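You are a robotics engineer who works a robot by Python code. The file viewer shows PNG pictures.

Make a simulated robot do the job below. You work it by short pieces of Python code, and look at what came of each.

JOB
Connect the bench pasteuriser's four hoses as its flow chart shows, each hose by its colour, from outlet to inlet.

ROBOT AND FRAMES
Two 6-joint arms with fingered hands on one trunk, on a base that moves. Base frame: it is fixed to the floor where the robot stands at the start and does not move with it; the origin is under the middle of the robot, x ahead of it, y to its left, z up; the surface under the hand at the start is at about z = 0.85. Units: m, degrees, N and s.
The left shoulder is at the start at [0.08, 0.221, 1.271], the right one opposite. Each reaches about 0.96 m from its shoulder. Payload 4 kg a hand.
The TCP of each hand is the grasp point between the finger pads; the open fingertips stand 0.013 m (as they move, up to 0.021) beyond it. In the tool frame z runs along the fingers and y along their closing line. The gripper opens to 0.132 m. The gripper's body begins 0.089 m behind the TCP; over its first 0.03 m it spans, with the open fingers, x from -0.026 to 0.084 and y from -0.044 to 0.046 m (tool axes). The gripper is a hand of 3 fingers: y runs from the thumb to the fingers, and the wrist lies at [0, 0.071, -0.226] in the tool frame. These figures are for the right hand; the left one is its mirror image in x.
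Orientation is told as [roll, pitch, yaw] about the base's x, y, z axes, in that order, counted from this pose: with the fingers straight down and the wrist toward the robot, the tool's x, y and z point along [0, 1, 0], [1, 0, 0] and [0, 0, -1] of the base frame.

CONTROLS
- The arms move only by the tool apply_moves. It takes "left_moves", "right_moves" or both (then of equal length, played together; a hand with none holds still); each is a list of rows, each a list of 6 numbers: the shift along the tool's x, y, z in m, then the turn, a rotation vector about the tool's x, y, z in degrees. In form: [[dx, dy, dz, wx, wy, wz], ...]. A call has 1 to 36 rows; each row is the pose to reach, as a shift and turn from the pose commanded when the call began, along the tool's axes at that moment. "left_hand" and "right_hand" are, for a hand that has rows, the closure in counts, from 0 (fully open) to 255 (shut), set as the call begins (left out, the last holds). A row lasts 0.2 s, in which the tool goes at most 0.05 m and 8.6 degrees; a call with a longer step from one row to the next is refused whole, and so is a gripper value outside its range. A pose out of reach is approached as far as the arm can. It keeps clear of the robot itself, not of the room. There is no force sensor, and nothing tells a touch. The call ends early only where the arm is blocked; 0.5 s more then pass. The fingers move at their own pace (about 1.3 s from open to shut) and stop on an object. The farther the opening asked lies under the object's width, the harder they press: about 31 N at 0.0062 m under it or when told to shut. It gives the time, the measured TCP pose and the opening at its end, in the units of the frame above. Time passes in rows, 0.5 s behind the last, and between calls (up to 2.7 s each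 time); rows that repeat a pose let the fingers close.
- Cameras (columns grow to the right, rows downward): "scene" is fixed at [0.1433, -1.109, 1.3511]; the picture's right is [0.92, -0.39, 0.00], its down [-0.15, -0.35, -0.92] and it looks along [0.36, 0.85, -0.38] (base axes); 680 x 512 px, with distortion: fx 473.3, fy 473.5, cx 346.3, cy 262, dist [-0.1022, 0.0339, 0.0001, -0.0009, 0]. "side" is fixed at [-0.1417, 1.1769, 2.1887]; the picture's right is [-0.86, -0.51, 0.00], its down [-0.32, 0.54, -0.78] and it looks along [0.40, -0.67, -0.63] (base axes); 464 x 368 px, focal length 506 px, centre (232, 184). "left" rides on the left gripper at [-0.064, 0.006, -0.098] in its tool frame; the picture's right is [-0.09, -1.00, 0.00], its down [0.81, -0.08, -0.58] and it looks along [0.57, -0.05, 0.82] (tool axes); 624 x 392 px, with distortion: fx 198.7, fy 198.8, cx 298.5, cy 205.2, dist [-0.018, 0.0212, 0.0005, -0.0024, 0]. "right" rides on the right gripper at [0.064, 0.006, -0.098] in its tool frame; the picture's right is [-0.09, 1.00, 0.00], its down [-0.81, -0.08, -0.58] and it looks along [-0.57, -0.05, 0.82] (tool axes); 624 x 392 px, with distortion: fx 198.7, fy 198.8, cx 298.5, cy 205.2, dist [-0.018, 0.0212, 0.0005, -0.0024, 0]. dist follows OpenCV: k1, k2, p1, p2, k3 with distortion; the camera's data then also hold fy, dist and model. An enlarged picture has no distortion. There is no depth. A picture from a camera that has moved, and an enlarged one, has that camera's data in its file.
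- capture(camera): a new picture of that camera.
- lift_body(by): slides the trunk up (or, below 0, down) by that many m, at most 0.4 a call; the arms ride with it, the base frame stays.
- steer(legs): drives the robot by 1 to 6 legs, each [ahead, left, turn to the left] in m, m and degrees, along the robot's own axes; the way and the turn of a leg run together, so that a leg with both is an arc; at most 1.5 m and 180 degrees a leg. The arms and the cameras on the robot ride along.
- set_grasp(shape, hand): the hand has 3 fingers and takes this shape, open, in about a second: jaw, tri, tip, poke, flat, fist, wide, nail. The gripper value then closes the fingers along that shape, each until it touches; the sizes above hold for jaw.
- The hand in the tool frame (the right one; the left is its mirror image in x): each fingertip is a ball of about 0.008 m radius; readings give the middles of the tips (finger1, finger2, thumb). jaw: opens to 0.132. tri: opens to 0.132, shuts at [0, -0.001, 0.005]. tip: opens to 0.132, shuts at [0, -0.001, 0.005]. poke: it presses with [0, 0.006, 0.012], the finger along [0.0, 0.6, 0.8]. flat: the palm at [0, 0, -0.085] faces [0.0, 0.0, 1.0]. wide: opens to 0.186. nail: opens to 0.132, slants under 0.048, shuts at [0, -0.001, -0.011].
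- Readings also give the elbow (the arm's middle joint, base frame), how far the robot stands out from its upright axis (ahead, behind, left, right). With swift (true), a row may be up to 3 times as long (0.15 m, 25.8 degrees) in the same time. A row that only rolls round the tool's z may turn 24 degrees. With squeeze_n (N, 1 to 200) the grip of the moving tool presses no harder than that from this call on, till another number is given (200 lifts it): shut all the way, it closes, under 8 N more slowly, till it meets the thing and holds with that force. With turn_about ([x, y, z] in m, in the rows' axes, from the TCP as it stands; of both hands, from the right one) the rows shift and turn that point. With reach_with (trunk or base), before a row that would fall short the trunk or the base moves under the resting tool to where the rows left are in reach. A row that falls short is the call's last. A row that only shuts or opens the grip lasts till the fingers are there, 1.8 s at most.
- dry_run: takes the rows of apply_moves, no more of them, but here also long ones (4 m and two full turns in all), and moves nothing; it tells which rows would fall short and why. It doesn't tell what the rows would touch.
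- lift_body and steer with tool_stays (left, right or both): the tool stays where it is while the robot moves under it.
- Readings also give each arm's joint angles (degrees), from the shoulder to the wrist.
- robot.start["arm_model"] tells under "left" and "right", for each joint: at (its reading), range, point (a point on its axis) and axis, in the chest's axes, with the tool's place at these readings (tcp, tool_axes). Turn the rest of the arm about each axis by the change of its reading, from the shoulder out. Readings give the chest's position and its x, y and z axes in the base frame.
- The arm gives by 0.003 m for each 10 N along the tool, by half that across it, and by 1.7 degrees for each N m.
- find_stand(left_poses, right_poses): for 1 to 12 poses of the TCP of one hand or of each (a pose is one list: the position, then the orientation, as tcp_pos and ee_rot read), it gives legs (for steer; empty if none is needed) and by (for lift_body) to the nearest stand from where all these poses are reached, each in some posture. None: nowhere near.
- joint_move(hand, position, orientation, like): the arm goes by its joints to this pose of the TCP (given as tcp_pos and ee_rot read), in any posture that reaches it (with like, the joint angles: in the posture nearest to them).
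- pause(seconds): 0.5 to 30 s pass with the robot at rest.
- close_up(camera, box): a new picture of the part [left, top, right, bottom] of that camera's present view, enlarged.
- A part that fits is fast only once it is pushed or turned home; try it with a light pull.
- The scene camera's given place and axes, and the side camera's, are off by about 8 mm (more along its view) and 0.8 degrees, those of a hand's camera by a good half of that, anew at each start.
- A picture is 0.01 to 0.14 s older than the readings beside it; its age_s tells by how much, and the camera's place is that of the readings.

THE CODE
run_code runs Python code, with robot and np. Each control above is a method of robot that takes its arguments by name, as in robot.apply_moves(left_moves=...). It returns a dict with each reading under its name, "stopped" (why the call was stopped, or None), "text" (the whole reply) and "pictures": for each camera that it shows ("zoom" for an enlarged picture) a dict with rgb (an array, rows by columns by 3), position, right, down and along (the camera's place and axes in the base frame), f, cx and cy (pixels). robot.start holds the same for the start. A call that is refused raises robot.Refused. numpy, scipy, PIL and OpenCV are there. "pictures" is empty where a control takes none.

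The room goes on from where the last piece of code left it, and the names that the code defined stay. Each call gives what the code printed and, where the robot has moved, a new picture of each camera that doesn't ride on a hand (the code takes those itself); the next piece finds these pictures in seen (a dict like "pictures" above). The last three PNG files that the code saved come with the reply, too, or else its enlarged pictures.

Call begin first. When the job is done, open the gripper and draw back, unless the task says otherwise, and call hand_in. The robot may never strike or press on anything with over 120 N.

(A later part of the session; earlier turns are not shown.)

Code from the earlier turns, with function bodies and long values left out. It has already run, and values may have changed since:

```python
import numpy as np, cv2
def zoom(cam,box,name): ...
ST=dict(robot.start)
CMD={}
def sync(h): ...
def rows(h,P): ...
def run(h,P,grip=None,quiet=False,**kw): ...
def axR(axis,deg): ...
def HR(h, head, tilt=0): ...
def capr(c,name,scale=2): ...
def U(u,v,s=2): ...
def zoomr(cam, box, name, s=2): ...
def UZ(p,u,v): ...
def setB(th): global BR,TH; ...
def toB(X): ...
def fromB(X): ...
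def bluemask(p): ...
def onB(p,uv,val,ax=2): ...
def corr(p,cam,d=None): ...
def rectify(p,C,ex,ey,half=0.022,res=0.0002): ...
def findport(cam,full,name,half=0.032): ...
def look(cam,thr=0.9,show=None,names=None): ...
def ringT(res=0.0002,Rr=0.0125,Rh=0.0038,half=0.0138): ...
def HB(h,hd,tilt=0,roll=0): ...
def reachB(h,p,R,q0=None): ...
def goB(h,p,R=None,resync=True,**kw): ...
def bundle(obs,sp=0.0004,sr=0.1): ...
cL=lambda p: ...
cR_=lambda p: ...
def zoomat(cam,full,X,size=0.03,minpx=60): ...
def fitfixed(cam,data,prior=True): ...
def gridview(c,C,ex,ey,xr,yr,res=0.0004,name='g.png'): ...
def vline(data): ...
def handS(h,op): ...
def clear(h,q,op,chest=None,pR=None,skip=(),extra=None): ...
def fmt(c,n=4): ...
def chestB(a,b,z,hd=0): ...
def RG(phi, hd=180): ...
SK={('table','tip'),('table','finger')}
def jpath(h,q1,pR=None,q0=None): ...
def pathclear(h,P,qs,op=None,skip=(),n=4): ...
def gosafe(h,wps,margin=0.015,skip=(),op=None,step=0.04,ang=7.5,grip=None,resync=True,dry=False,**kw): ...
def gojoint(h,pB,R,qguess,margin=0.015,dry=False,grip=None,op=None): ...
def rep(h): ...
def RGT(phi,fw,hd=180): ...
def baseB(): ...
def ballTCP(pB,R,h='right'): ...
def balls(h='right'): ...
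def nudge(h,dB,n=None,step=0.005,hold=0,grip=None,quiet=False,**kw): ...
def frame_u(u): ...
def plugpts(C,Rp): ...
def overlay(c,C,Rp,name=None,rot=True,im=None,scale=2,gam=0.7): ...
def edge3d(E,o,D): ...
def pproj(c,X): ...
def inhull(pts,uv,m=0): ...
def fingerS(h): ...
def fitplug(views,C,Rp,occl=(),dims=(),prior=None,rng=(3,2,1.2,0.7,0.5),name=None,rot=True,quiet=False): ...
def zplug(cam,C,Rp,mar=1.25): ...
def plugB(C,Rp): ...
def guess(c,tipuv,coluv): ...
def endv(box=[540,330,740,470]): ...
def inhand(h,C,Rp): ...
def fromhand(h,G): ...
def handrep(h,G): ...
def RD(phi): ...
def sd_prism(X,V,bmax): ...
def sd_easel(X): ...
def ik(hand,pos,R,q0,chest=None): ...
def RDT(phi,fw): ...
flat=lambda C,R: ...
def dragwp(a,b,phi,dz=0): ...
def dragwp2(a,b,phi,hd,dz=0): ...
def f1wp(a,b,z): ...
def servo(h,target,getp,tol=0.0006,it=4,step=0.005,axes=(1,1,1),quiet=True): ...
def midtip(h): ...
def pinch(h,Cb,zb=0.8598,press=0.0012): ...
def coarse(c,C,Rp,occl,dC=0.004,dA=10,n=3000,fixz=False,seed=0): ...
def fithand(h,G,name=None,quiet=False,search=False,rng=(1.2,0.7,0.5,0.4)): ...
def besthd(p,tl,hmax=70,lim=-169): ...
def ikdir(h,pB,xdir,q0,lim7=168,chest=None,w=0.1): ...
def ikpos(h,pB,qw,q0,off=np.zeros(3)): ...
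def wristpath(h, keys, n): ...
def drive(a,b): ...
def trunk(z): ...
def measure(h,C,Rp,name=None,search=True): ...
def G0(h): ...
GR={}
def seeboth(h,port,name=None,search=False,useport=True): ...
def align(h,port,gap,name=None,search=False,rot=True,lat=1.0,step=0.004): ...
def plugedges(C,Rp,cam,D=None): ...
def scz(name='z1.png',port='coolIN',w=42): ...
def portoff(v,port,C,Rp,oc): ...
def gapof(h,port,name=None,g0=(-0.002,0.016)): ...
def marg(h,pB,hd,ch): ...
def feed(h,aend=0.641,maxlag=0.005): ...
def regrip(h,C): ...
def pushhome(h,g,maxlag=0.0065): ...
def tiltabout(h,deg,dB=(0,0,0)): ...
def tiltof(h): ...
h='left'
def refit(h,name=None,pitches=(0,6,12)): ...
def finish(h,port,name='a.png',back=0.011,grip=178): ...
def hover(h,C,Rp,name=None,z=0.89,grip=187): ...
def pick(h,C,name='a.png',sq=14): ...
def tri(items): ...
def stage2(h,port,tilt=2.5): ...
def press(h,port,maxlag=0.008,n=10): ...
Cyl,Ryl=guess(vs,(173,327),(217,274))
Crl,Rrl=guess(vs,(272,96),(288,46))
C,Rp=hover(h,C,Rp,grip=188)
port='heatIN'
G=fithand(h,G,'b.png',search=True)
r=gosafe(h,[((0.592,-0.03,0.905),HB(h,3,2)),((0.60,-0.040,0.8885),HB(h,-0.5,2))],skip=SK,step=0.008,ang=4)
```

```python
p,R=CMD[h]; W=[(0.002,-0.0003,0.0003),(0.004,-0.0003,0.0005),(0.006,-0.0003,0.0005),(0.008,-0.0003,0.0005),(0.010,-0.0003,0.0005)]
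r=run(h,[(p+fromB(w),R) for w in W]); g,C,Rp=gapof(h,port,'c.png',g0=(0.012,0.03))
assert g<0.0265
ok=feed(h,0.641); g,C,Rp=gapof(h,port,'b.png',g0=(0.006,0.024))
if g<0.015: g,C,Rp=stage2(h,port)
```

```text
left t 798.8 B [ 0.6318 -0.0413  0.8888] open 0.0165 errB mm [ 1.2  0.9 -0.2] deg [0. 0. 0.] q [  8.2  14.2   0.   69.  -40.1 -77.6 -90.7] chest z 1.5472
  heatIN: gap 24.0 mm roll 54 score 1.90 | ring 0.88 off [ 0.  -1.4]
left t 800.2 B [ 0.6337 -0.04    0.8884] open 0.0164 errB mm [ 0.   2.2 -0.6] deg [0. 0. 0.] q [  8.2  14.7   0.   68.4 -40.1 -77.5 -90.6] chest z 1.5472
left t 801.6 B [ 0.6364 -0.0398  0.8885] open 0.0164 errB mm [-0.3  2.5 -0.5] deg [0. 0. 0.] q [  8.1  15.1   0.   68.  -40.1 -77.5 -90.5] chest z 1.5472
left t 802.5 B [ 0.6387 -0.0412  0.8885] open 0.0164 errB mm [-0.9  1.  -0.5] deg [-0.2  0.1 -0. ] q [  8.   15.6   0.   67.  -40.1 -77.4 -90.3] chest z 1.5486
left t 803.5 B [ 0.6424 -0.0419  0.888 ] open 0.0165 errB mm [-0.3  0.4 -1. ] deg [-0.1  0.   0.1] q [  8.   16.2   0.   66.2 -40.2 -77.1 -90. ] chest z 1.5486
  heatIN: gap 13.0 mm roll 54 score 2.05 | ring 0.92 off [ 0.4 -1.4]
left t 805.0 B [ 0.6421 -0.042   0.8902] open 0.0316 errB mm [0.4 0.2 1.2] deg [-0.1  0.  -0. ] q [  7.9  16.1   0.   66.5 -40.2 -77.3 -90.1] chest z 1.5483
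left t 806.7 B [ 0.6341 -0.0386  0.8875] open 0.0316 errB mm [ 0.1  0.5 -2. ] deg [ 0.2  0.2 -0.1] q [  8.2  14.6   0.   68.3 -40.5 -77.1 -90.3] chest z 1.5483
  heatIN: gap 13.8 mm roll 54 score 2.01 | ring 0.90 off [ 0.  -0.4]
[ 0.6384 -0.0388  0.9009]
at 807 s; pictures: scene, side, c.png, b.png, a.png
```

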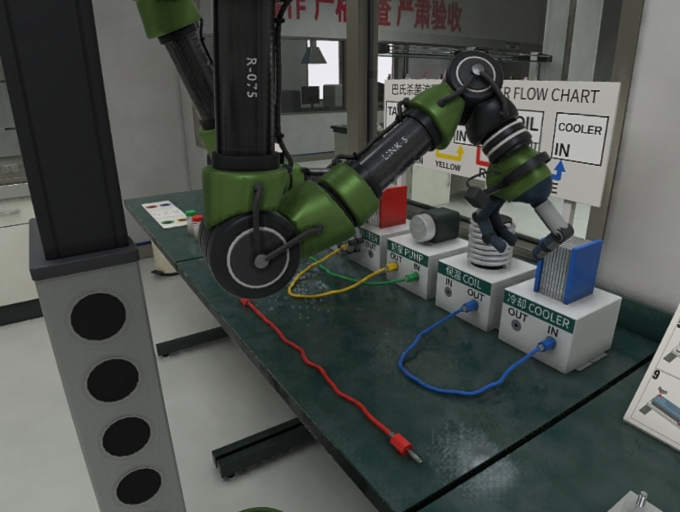

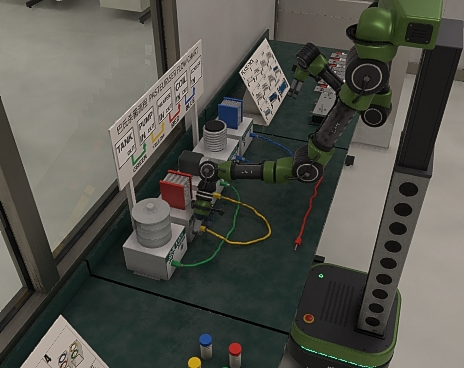

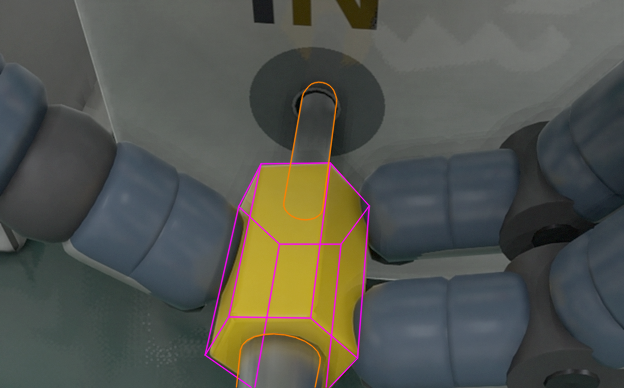

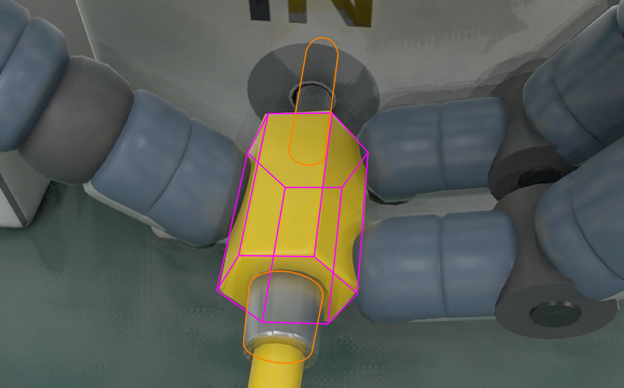

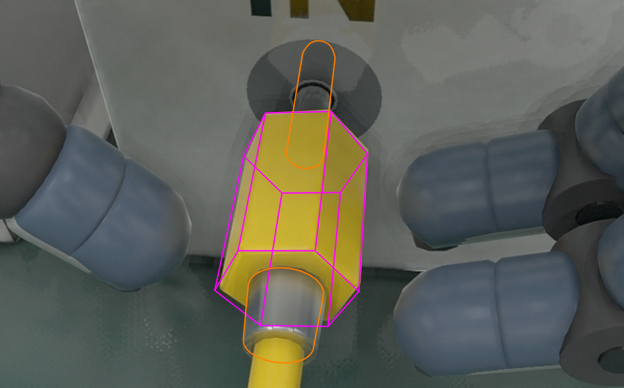

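```python
regrip(h,C); nudge(h,(0.002,0,0.0005),quiet=True); g=press(h,port,maxlag=0.0075,n=12)
```

```text
regrip [0.3 0.1 1.4] 0.0141 [[ 0.6174 -0.0495  0.899 ]
 [ 0.6401 -0.0552  0.9005]
 [ 0.6291 -0.0242  0.9014]]
  heatIN: gap 12.0 mm roll 45 score 1.77 | ring 0.89 off [ 0.  -0.2]
   a 0.6314 [-1.8 -0.5 -0.1]
  heatIN: gap 10.8 mm roll 45 score 1.71 | ring 0.89 off [0.2 0.2]
   a 0.6324 [-2.7  0.3  0.9]
  heatIN: gap 10.5 mm roll 45 score 1.71 | ring 0.88 off [0.  1.4]
   a 0.6331 [-4.  -0.5 -0.4]
  heatIN: gap 10.0 mm roll 45 score 1.70 | ring 0.87 off [-0.4  1.2]
   a 0.6339 [-5.2  0.2 -0.3]
  heatIN: gap 6.3 mm roll 51 score 1.77 | ring 0.87 off [0.8 1. ]
   a 0.6373 [-3.8 -0.  -0.7]
  heatIN: gap 6.0 mm roll 45 score 1.80 | ring 0.87 off [0.6 1. ]
   a 0.6379 [-5.3 -0.  -0.8]
  heatIN: gap 1.3 mm roll 48 score 1.82 | ring 0.92 off [-2.   1.2]
   a 0.6420 [-3.2 -1.5  2.5]
  heatIN: gap 1.0 mm roll 45 score 1.83 | ring 0.93 off [-0.2 -0.8]
   a 0.6429 [-4.2  0.   0.3]
  heatIN: gap 0.5 mm roll 45 score 1.85 | ring 0.89 off [0.2 1.4]
   a 0.6435 [-5.7  0.1  0.1]
at 817 s; pictures: scene, side, a.png
```

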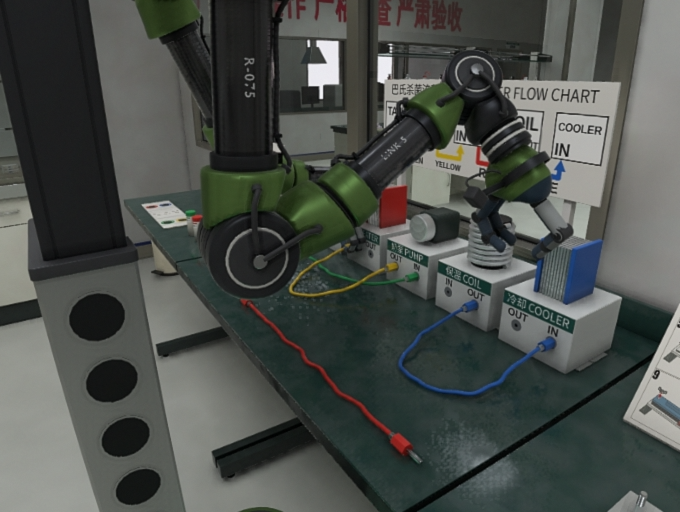

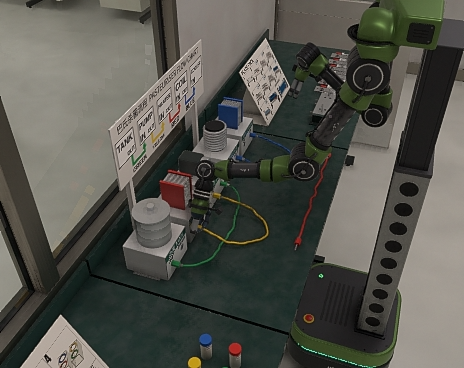

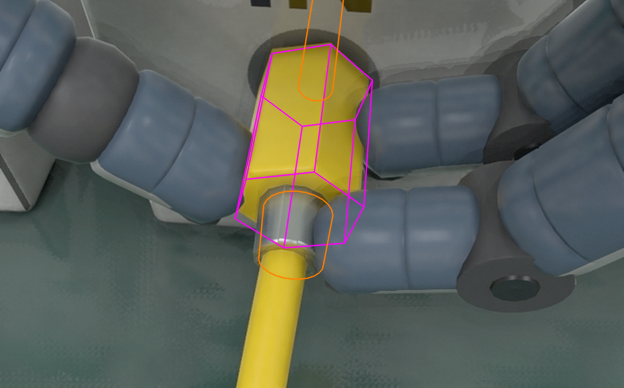

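```python
for i in range(2):
    nudge(h,(0.0011,0,0),hold=2); g,C,Rp=gapof(h,port,g0=(-0.003,0.006))
finish(h,port,grip=184)
```

```text
left t 817.8 B [ 0.6451 -0.0388  0.8884] open 0.0135 errB mm [-5.2  0.5  0.2] deg [0.  0.1 0.1] q [  7.9  17.1   0.   64.6 -40.8 -76.7 -89.4] chest z 1.5491
  heatIN: gap 0.3 mm roll 45 score 1.84 | ring 0.91 off [0.2 1.4]
left t 818.5 B [ 0.6451 -0.0387  0.8883] open 0.0135 errB mm [-6.2  0.6  0.1] deg [0.  0.1 0.1] q [  7.9  17.1   0.   64.5 -40.8 -76.6 -89.4] chest z 1.5491
  heatIN: gap -2.8 mm roll 27 score 1.45 | ring 15.62 off [-0.8 -2.8]
left t 819.8 B [ 0.6435 -0.0402  0.8879] open 0.0135 errB mm [ 0.4 -0.8 -0.3] deg [-0.  -0.2  0.1] q [  8.   16.3   0.   66.  -40.7 -76.8 -89.7] chest z 1.5471
  heatIN: gap 0.0 mm roll 48 score 1.86 | ring 0.93 off [-0.2 -0.6]
left t 820.9 B [ 0.6446 -0.0396  0.8882] open 0.0131 errB mm [-6.  -0.3  0. ] deg [0.  0.2 0. ] q [  7.9  17.1   0.   64.6 -40.7 -76.8 -89.6] chest z 1.5465
  heatIN: gap 0.0 mm roll 48 score 2.04 | ring 0.85 off [ 0.8 -0.6]
left t 825.6 B [ 0.6319 -0.0402  0.9247] open 0.0374 errB mm [ 0.8 -0.9  1.5] deg [ 0.1 -0.  -0. ] q [  8.1  13.1   0.   76.4 -39.8 -82.2 -94.6] chest z 1.5482
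  heatIN: gap -0.2 mm roll 48 score 2.05 | ring 0.83 off [-1.   0.8]
at 826 s; pictures: scene, side, a.png
```

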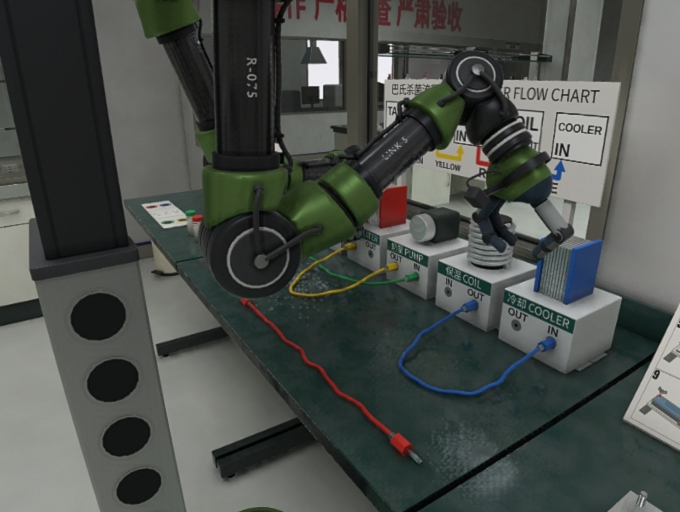

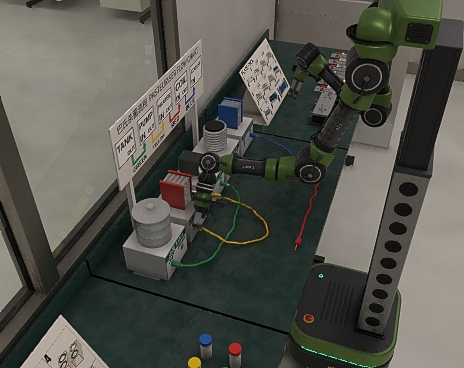

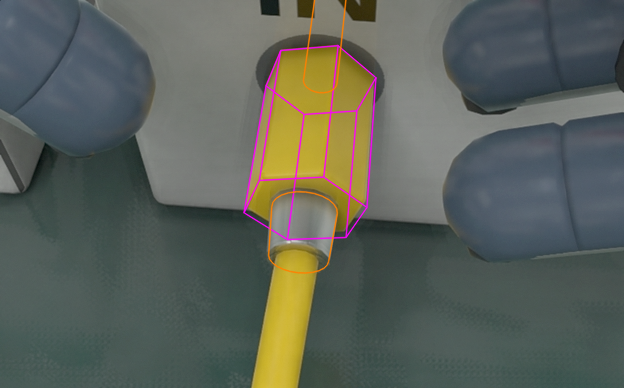

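```python
r=gosafe(h,[((0.58,-0.04,1.0),HB(h,0,8)),((0.50,-0.02,1.2),HB(h,10,28))],skip=SK,margin=0.004); assert r and not r['stopped']
for st in [(0.03,-0.12),(0.07,-0.12),(0.11,-0.12)]:
    print(st,[(z,int(marg('right',(0.294,-0.133,0.85),91.6,chestB(*st,z))[0]),int(marg('right',(0.56,-0.11,0.93),20,chestB(*st,z))[0]),int(marg('right',(0.6,-0.1189,0.889),0,chestB(*st,z))[0]),int(marg('right',(0.645,-0.1189,0.889),0,chestB(*st,z))[0])) for z in(1.45,1.5,1.53,1.56)])
```

```text
plan left 9 rows ik 0.0 jump 9 end [  16.   -6.    0.  143.  -38. -102. -106.] heater/finger:30 heater/tip:31 tank/finger:48 tank/tip:59
left t 827.9 B [ 0.499  -0.0174  1.2005] open 0.0374 errB mm [-1.   2.6  0.5] deg [-0.1 -0.  -0.2] q [  16.7   -6.1    0.   144.1  -37.3 -102.3 -106.7] chest z 1.5478
(0.03, -0.12) [(1.45, 30, 5, 5, 12), (1.5, 39, 11, 13, -10), (1.53, 45, 15, 10, -99), (1.56, 45, 20, -99, -99)]
(0.07, -0.12) [(1.45, 28, 2, 0, 5), (1.5, 35, 8, 8, 14), (1.53, 35, 12, 13, 8), (1.56, 35, 16, 16, -99)]
(0.11, -0.12) [(1.45, 25, -99, -99, 1), (1.5, 25, 4, 3, 8), (1.53, 25, 8, 8, 13), (1.56, 25, 12, 13, 14)]
at 828 s; pictures: scene, side
```

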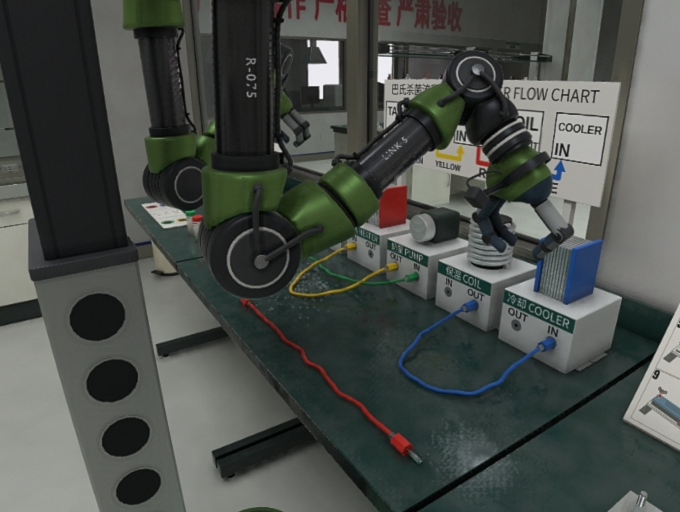

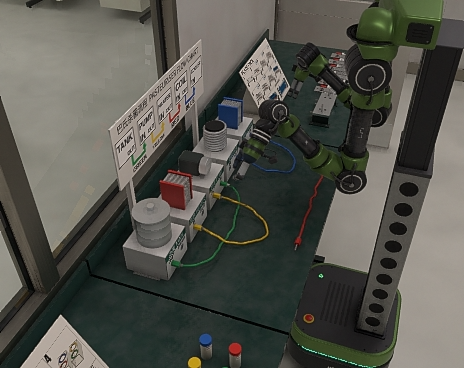

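```python
drive(0.079,-0.135); drive(0.11,-0.135); trunk(1.555); h='right'
r=gosafe(h,[((0.40,-0.30,1.0),HB(h,50,8)),((0.294,-0.133,0.915),HB(h,91.6,2))],skip=SK,grip=188); assert r and not r['stopped']
C,Rp=measure(h,Crl,Rrl,'a.png'); pR=capr(h,'b.png')
```

```text
drive None (array([ 0.0834, -0.1441]), 0.0)
drive None (array([ 0.1048, -0.1307]), 0.09999999999999964)
trunk None 1.5536
plan right 13 rows ik 0.0 jump 11 end [-80. -25.   0. 112. -39. -78. -95.] table/palm:148 table/cam:151 coilT/tip:180 coilT/finger:183
right t 836.8 B [ 0.294  -0.1309  0.9149] open 0.0343 errB mm [ 0.   2.1 -0.1] deg [-0.2 -0.1  0.1] q [-81.  -25.3   0.  111.7 -39.8 -79.1 -94.8] chest z 1.5535
fit n [100] rms 0.096 sd mm [0.03 0.09 0.18] deg [0.28 0.17 0.07] {}
C [ 0.2969 -0.1279  0.8596] head 90.8 pitch 1.0 roll 0.7
at 837 s; pictures: scene, side, a.png, b.png
```

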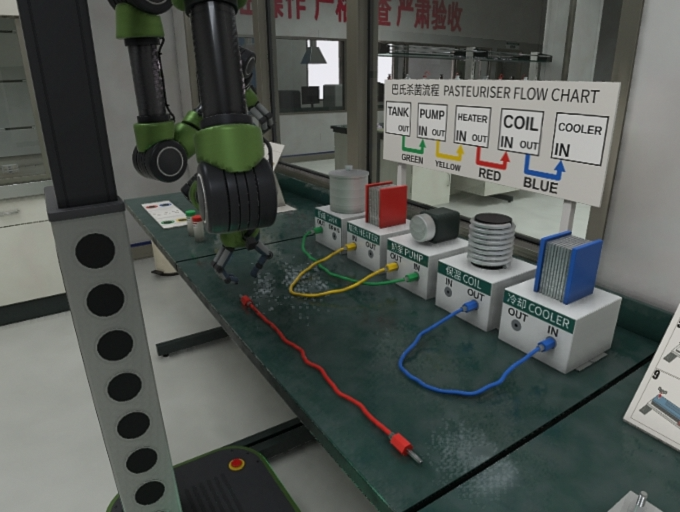

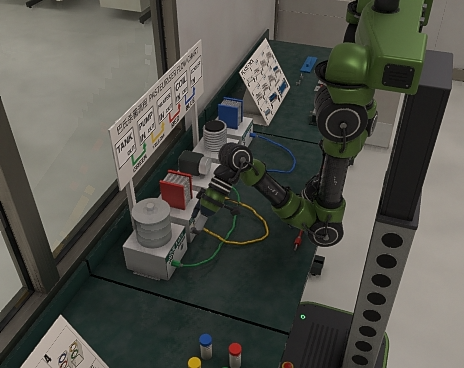

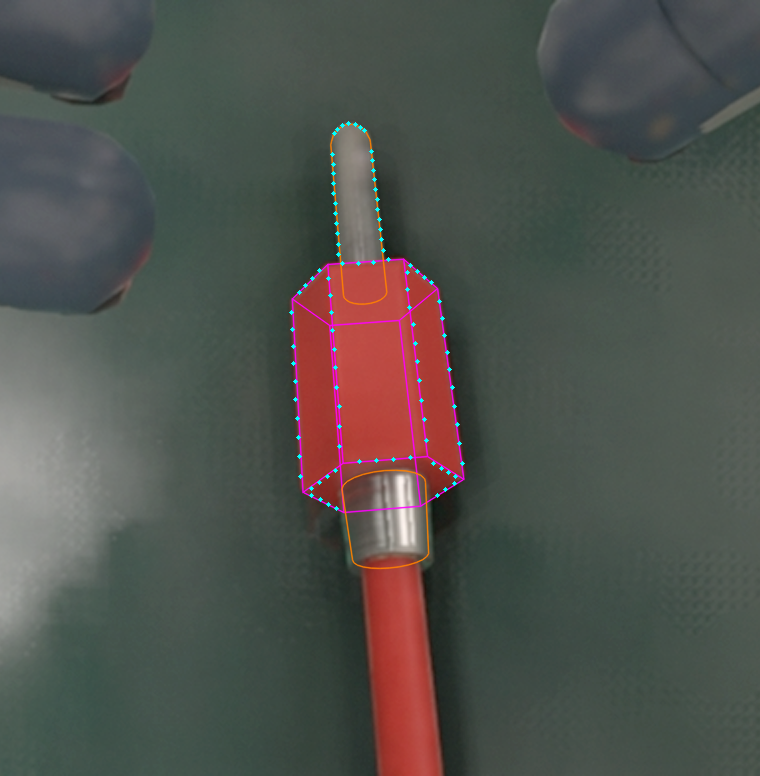

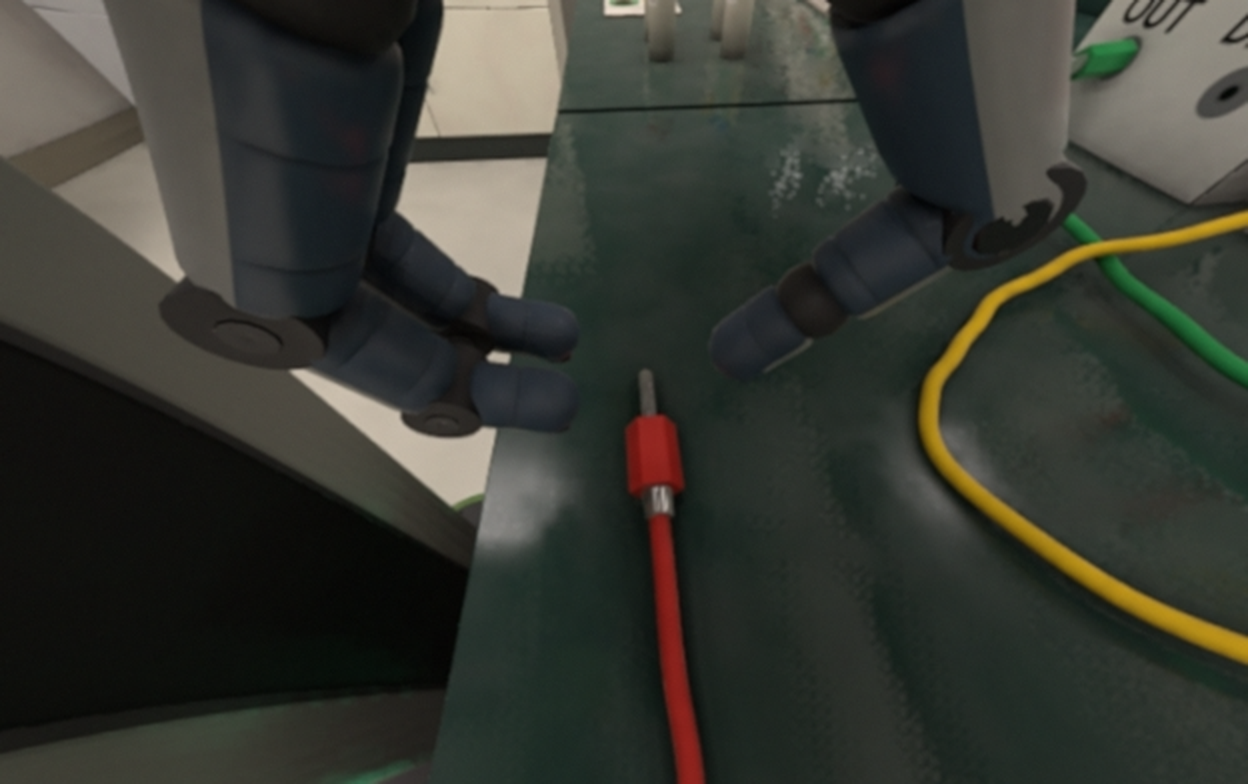

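```python
r=gosafe('left',[((0.45,0.58,1.25),HB('left',50,30))]); assert r and not r['stopped']
print(toB(np.array(ST['left_elbow'])),toB(np.array(ST['right_elbow'])))
C,Rp=hover(h,C,Rp,grip=188); G=pick(h,C,sq=16); port='heatOUT'
gosafe(h,[((0.30,-0.10,0.885),HB(h,90,0)),((0.33,0.05,0.90),HB(h,85,0)),((0.46,0.0,0.955),HB(h,55,0)),((0.565,-0.09,0.945),HB(h,22,0))],skip=SK,step=0.012,ang=4,dry=True)
```

```text
plan left 9 rows ik 0.0 jump 6 end [  56.   22.    0.  115.  -38. -101. -104.] easelL/tip:144 easelL/finger:148 tankT/tip:189 tankT/finger:189
left t 839.3 B [0.453  0.5823 1.2535] open 0.0374 errB mm [3.  2.3 3.5] deg [-0.1 -0.2 -0.1] q [  55.8   22.3    0.   115.5  -37.4 -101.1 -104.7] chest z 1.5552
[0.2863 0.237  1.2238] [ 0.1707 -0.4754  1.1969]
plan right 1 rows ik 0.0 jump 5 end [-80. -24.   0. 106. -40. -76. -93.] table/palm:123 table/cam:126 table/flange:163 table/wrist:215
right t 840.1 B [ 0.2979 -0.1306  0.8885] open 0.0343 errB mm [ 1.  -2.7 -1.5] deg [0.2 0.1 0. ] q [-80.  -24.2   0.  106.6 -40.2 -75.6 -92. ] chest z 1.5552
fit n [98] rms 0.095 sd mm [0.03 0.12 0.18] deg [0.26 0.16 0.06] {}
C [ 0.2963 -0.1286  0.8593] head 90.8 pitch 0.9 roll 0.9
down [0.8599 0.8615 0.8623] [-0.0003 -0.0011  0.0021]
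shut 0.0182 [0.8586 0.8595 0.8607]
right t 848.3 B [ 0.296  -0.1292  0.8688] open 0.0168 errB mm [-0.7  1.3  1.4] deg [-0.2  0.2 -0.2] q [-80.2 -23.4   0.  102.7 -40.6 -73.4 -89.7] chest z 1.5546
fit n [71] rms 0.064 sd mm [0.04 0.22 0.21] deg [0.28 0.16 0.07] {}
C [ 0.2969 -0.1305  0.8802] head 91.1 pitch 1.5 roll 2.1 inhand mm [  0.9  -0.9 -11.4] yaw 0.5 pitch-up -0.5
plan right 41 rows ik 0.0 jump 2 end [ -43.   16.    0.   75.  -38. -104.  -74.] heater/finger:74 heater/tip:87 pump/finger:90 heaterT/palm:97
at 848 s; pictures: scene, side, a.png
```

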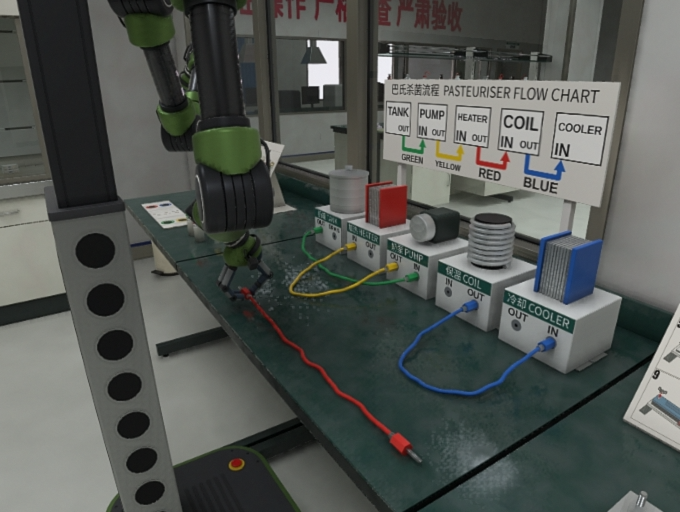

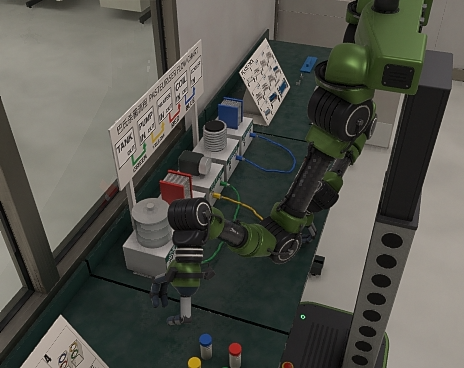

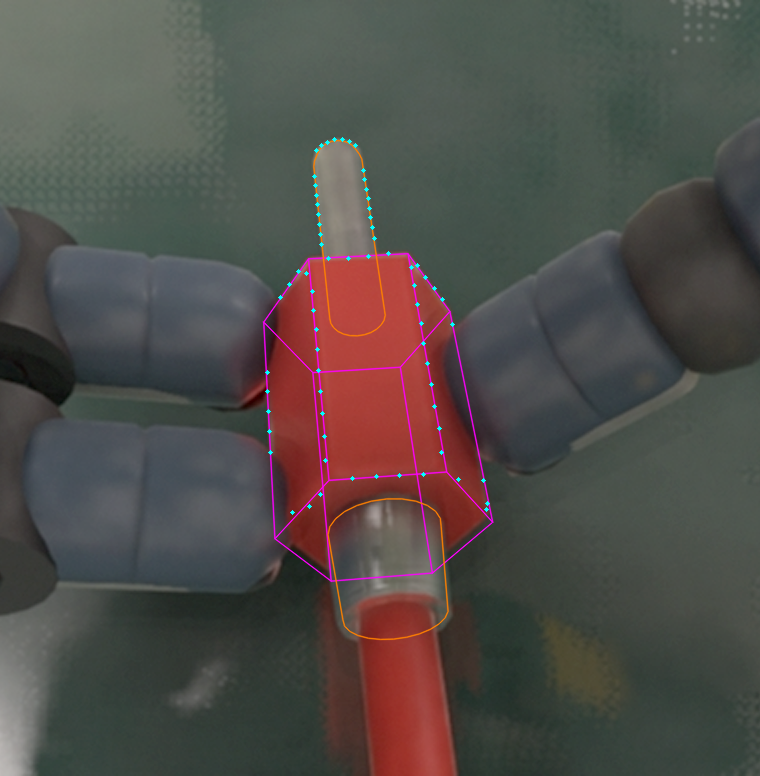

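```python
r=gosafe(h,[((0.30,-0.10,0.885),HB(h,90,0)),((0.32,0.05,0.91),HB(h,86,0)),((0.37,0.02,0.99),HB(h,78,0)),((0.48,-0.04,0.995),HB(h,52,0)),((0.565,-0.095,0.955),HB(h,22,0))],skip=SK,step=0.012,ang=4); assert r and not r['stopped']
G=fithand(h,G,'b.png',search=True); capr(h,'c.png'); zoom('scene',[210,200,500,450],'a.png');
```

```text
plan right 46 rows ik 0.0 jump 2 end [ -42.   15.    0.   78.  -38. -105.  -76.] heater/finger:75 heater/tip:87 pump/finger:90 heaterT/palm:97
right t 858.5 B [ 0.565  -0.095   0.9561] open 0.0156 errB mm [-0.   0.   1.1] deg [ 0.2 -0.1  0.3] q [ -42.7   14.     0.    79.6  -38.7 -105.5  -76.2] chest z 1.5535
fit n [77] rms 0.112 sd mm [0.2  0.1  0.24] deg [0.28 0.17 0.08] {}
C [ 0.5656 -0.0961  0.9666] head 22.9 pitch -0.0 roll 5.2 inhand mm [ -0.1  -1.2 -10.5] yaw 0.6 pitch-up -0.2
at 858 s; pictures: scene, side, b.png, c.png, a.png
```

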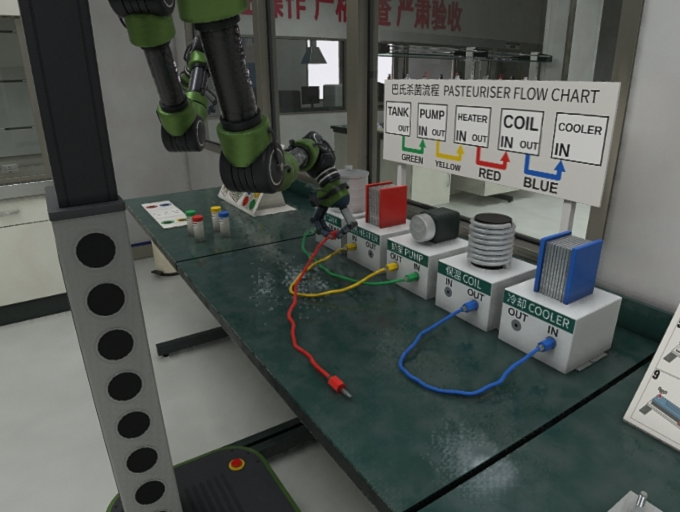

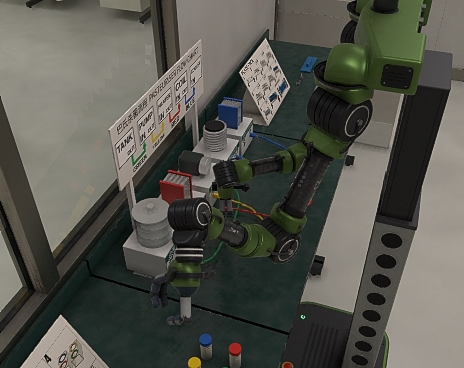

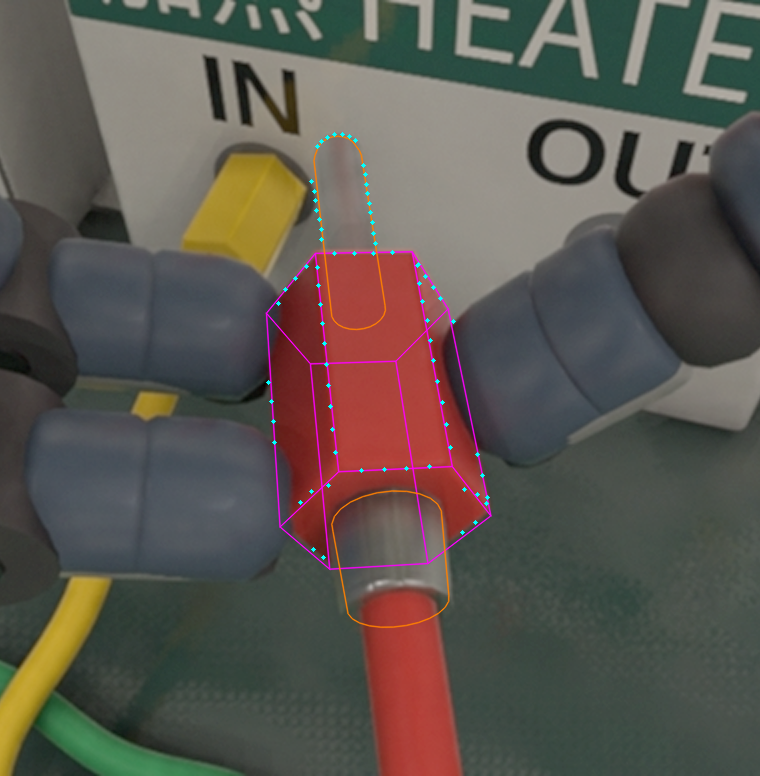

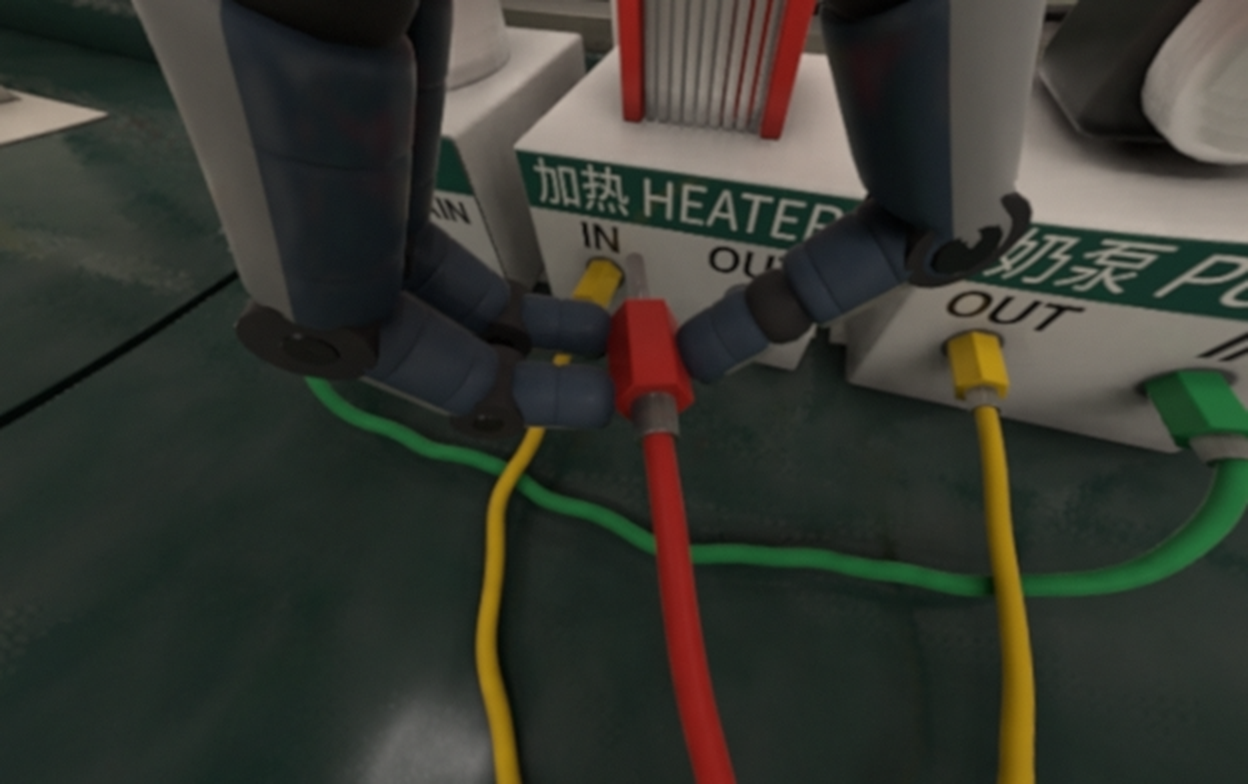

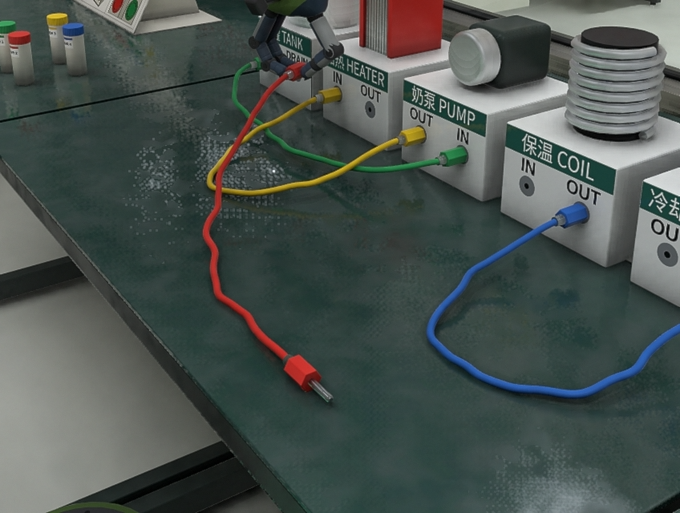

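```python
r=gosafe(h,[((0.592,-0.1189,0.91),HB(h,2,0.5)),((0.602,-0.1180,0.8895),HB(h,-0.5,0.5))],skip=SK,step=0.008,ang=4); assert r and not r['stopped']
GR[h]=fithand(h,G,search=True); sync(h)
align(h,port,0.010,rot=False); align(h,port,0.005,lat=0.7,rot=False); seeboth(h,port,'a.png'); rep(h); print(tiltof(h)); capr(h,'b.png');
```

```text
plan right 11 rows ik 0.0 jump 3 end [ -36.   24.    0.   54.  -32. -102.  -53.] heater/finger:42 heater/palm:43 heater/tip:44 heaterT/wrist:55
right t 861.4 B [ 0.6011 -0.1167  0.8896] open 0.0155 errB mm [-0.9  1.3  0.1] deg [ 0.1 -0.1  0.2] q [ -36.6   23.2    0.    54.7  -32.  -102.   -52.8] chest z 1.5535
fit n [74] rms 0.089 sd mm [0.24 0.03 0.25] deg [0.26 0.21 0.09] {}
C [ 0.6006 -0.1179  0.9023] head 0.3 pitch -1.0 roll 5.4 inhand mm [  0.3  -1.2 -12.8] yaw 0.6 pitch-up -1.6
fit n [78] rms 0.105 sd mm [0.18 0.03 0.21] deg [0.28 0.15 0.08] {}
  port 0.92 off [-0.6  1.8] | tip-port mm [-21.1   1.8  -2.2] yaw 0.6 pitch 0.0 | inhand mm [ -1.2  -1.4 -11.2] yaw 0.9 pitch-up -0.6
fit n [72] rms 0.079 sd mm [0.23 0.03 0.24] deg [0.26 0.19 0.08] {}
  port 0.91 off [0.4 0. ] | tip-port mm [-11.5  -0.2   2.3] yaw 0.4 pitch -0.5 | inhand mm [  1.6  -0.3 -11.3] yaw 0.7 pitch-up -1.0
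fit n [79] rms 0.096 sd mm [0.22 0.03 0.24] deg [0.27 0.16 0.08] {}
  port 0.86 off [-0.6 -0.2] | tip-port mm [-2.8 -0.4 -0.3] yaw 0.5 pitch -0.3 | inhand mm [  0.7  -2.  -11. ] yaw 0.7 pitch-up -0.8
right t 863.4 B [ 0.6211 -0.1183  0.89  ] open 0.0156 errB mm [ 2.4  0.  -0.2] deg [0.  0.1 0.1] q [ -35.3   26.1    0.    50.3  -32.4 -100.1  -53.2] chest z 1.5539
0.5003460187249902
at 864 s; pictures: scene, side, a.png, b.png
```

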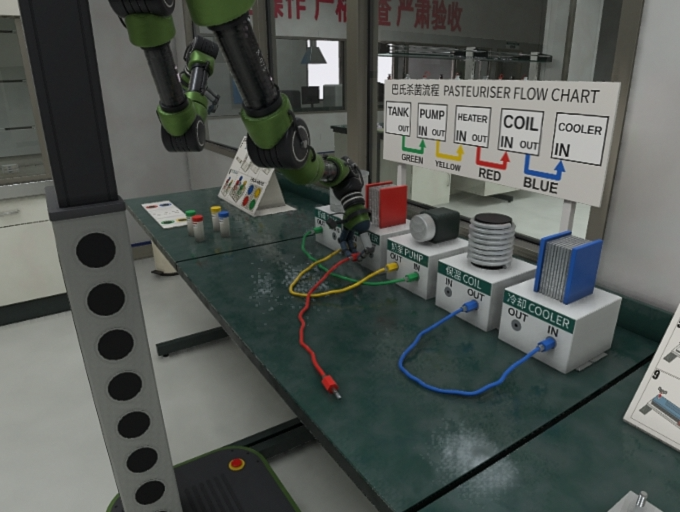

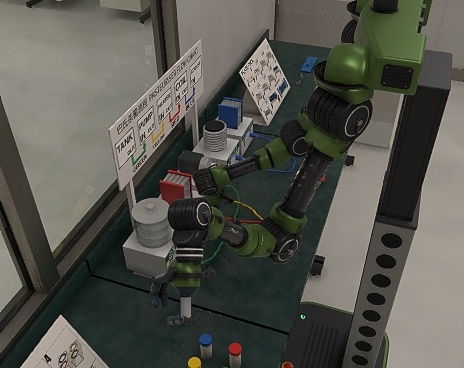

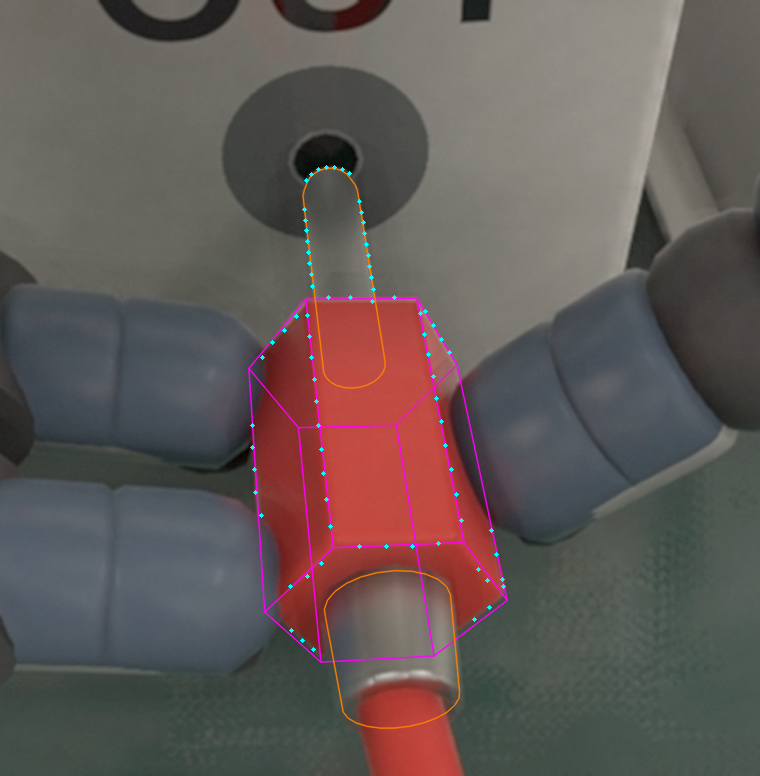

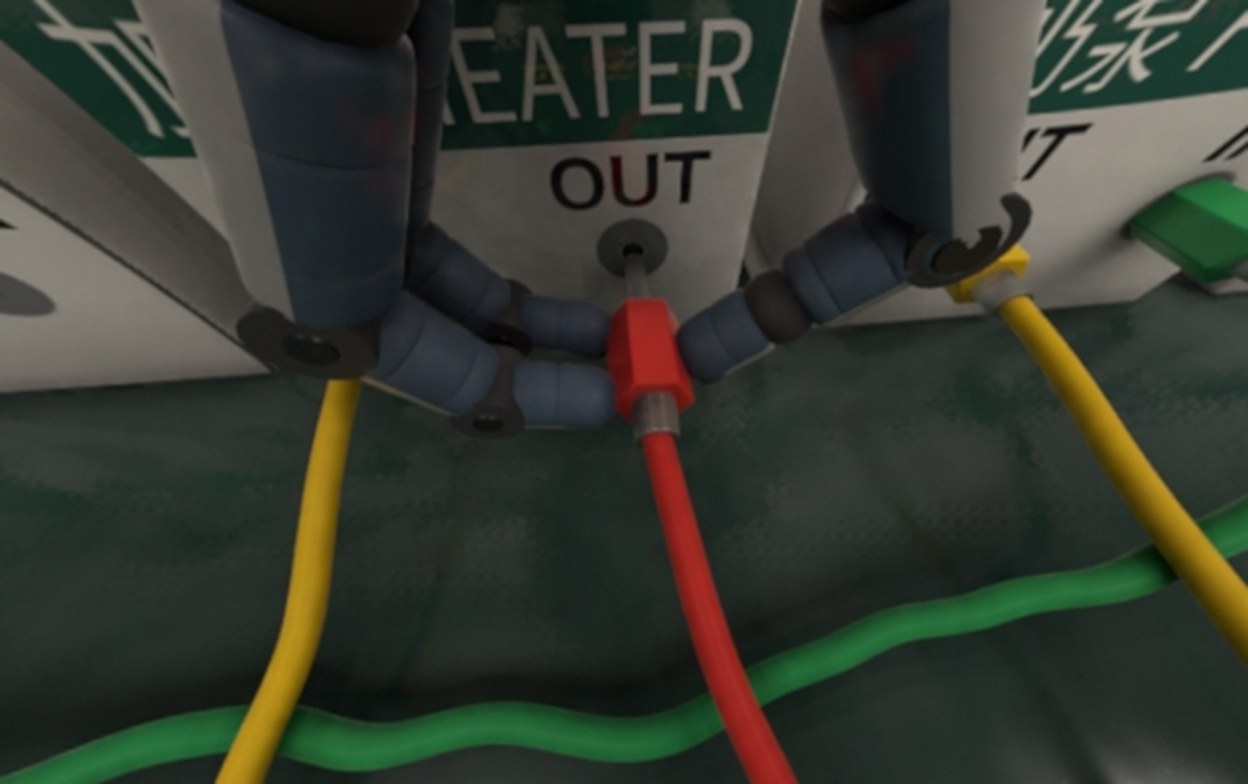

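```python
p,R=CMD[h]; W=[(0.002,0.0003,0.0),(0.004,0.0003,0.0),(0.006,0.0003,0.0),(0.008,0.0003,0.0),(0.010,0.0003,0.0),(0.011,0.0003,0.0)]
r=run(h,[(p+fromB(w),R) for w in W]); g,C,Rp=gapof(h,port,'c.png',g0=(0.012,0.03))
assert g<0.0265
ok=feed(h,0.641); g,C,Rp=gapof(h,port,'b.png',g0=(0.006,0.024))
if g<0.015: g,C,Rp=stage2(h,port)
```

```text
right t 865.5 B [ 0.6302 -0.1172  0.8906] open 0.0156 errB mm [0.6 0.9 0.4] deg [-0.   0.   0.1] q [-34.5  28.3   0.   46.6 -32.5 -98.5 -52.9] chest z 1.5539
  heatOUT: gap 20.8 mm roll 6 score 1.85 | ring 0.90 off [ 0.2 -0.8]
right t 866.3 B [ 0.6337 -0.1186  0.8894] open 0.0155 errB mm [ 1.1 -0.6 -0.8] deg [0.  0.1 0.1] q [-34.4  28.8   0.   45.9 -32.6 -98.2 -52.9] chest z 1.5539
right t 867.2 B [ 0.6342 -0.1185  0.8906] open 0.0155 errB mm [-1.5 -0.4  0.4] deg [-0.1  0.1  0. ] q [-34.3  29.4   0.   44.8 -32.6 -97.8 -52.7] chest z 1.5548
right t 868.4 B [ 0.6383 -0.1183  0.8894] open 0.0155 errB mm [-0.3 -0.3 -0.8] deg [-0.1  0.   0. ] q [-34.1  30.    0.   43.6 -32.6 -97.2 -52.6] chest z 1.5548
right t 869.3 B [ 0.6409 -0.1186  0.8905] open 0.0155 errB mm [-0.7 -0.5  0.3] deg [0. 0. 0.] q [-33.9  30.6   0.   42.7 -32.6 -96.9 -52.6] chest z 1.5548
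right t 869.7 B [ 0.6415 -0.1186  0.8903] open 0.0155 errB mm [-1.4 -0.5  0.1] deg [-0.1  0.   0. ] q [-33.9  30.9   0.   42.2 -32.6 -96.7 -52.5] chest z 1.5548
  heatOUT: gap 11.0 mm roll 6 score 1.90 | ring 0.89 off [ 0.6 -1.2]
right t 870.9 B [ 0.6436 -0.1193  0.8899] open 0.031 errB mm [ 1.7 -1.2 -0.3] deg [0. 0. 0.] q [-33.8  30.9   0.   42.4 -32.7 -96.7 -52.6] chest z 1.5554
right t 872.0 B [ 0.6348 -0.1186  0.8883] open 0.0314 errB mm [-0.7  0.3 -1.2] deg [-0.1  0.  -0.3] q [-34.9  27.6   0.   47.6 -33.3 -97.8 -51.6] chest z 1.5554
  heatOUT: gap 11.3 mm roll 6 score 2.07 | ring 0.86 off [ 0.  -0.8]
[ 0.6409 -0.1192  0.9004]
at 872 s; pictures: scene, side, c.png, b.png, a.png
```

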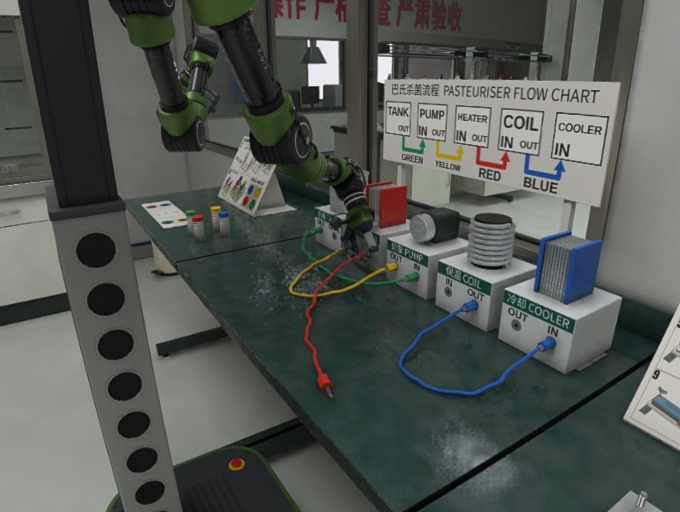

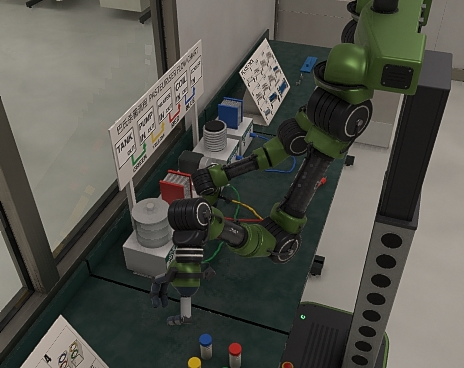

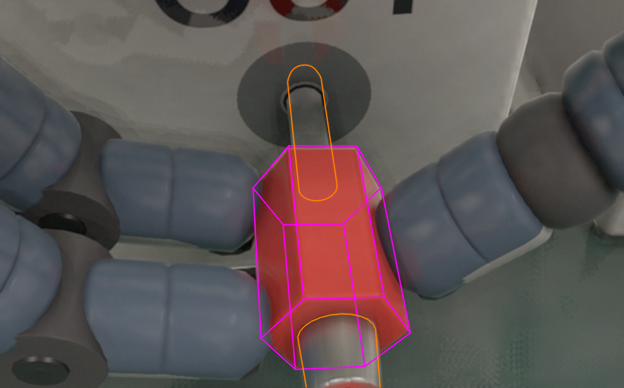

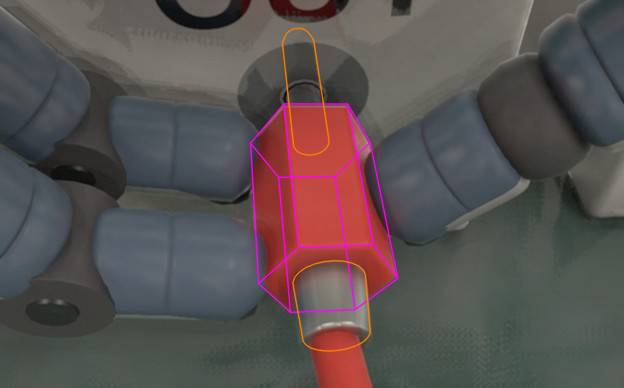

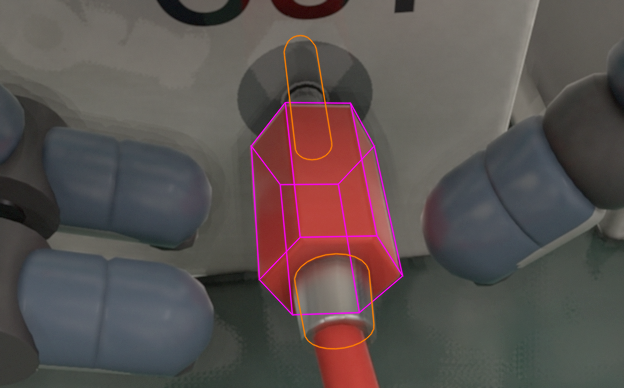

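```python
regrip(h,C); nudge(h,(0.002,0,0.0005),quiet=True); g=press(h,port,maxlag=0.0075,n=12)
```

```text
regrip [-2.   0.3  0.4] 0.0144 [[ 0.6207 -0.1067  0.8999]
 [ 0.6451 -0.1027  0.8993]
 [ 0.6329 -0.1331  0.9013]]
  heatOUT: gap 10.0 mm roll 9 score 1.80 | ring 0.88 off [-0.8  0.6]
   a 0.6340 [-3.5 -0.4 -0.2]
  heatOUT: gap 9.0 mm roll 9 score 1.91 | ring 0.88 off [-0.6 -1. ]
   a 0.6338 [-5.7  0.  -0.2]
  heatOUT: gap 8.8 mm roll 9 score 1.84 | ring 0.89 off [ 1.  -0.6]
   a 0.6350 [-6.3 -0.7 -0.5]
  heatOUT: gap 5.3 mm roll 6 score 1.75 | ring 0.84 off [-1.8  0.2]
   a 0.6392 [-3.2 -0.6  0. ]
  heatOUT: gap 4.0 mm roll 9 score 1.89 | ring 0.83 off [-0.2 -0.4]
   a 0.6394 [-5.1 -0.9  0.1]
  heatOUT: gap 2.8 mm roll 9 score 1.90 | ring 0.83 off [ 0.  -0.2]
   a 0.6404 [-6.  -0.1  0. ]
  heatOUT: gap 0.8 mm roll 9 score 1.89 | ring 0.87 off [ 0.  -0.4]
   a 0.6443 [-3.7 -0.2 -0.2]
  heatOUT: gap -0.5 mm roll 9 score 1.83 | ring 0.79 off [0. 0.]
   a 0.6462 [-3.7 -0.  -0.9]
  heatOUT: gap -0.7 mm roll 9 score 1.87 | ring 0.79 off [0. 0.]
   a 0.6464 [-5.5 -0.1 -1.1]
  heatOUT: gap -0.2 mm roll 9 score 1.85 | ring 0.81 off [0.2 0.2]
   a 0.6466 [-7.3 -0.2 -1.4]
at 884 s; pictures: scene, side, a.png
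```

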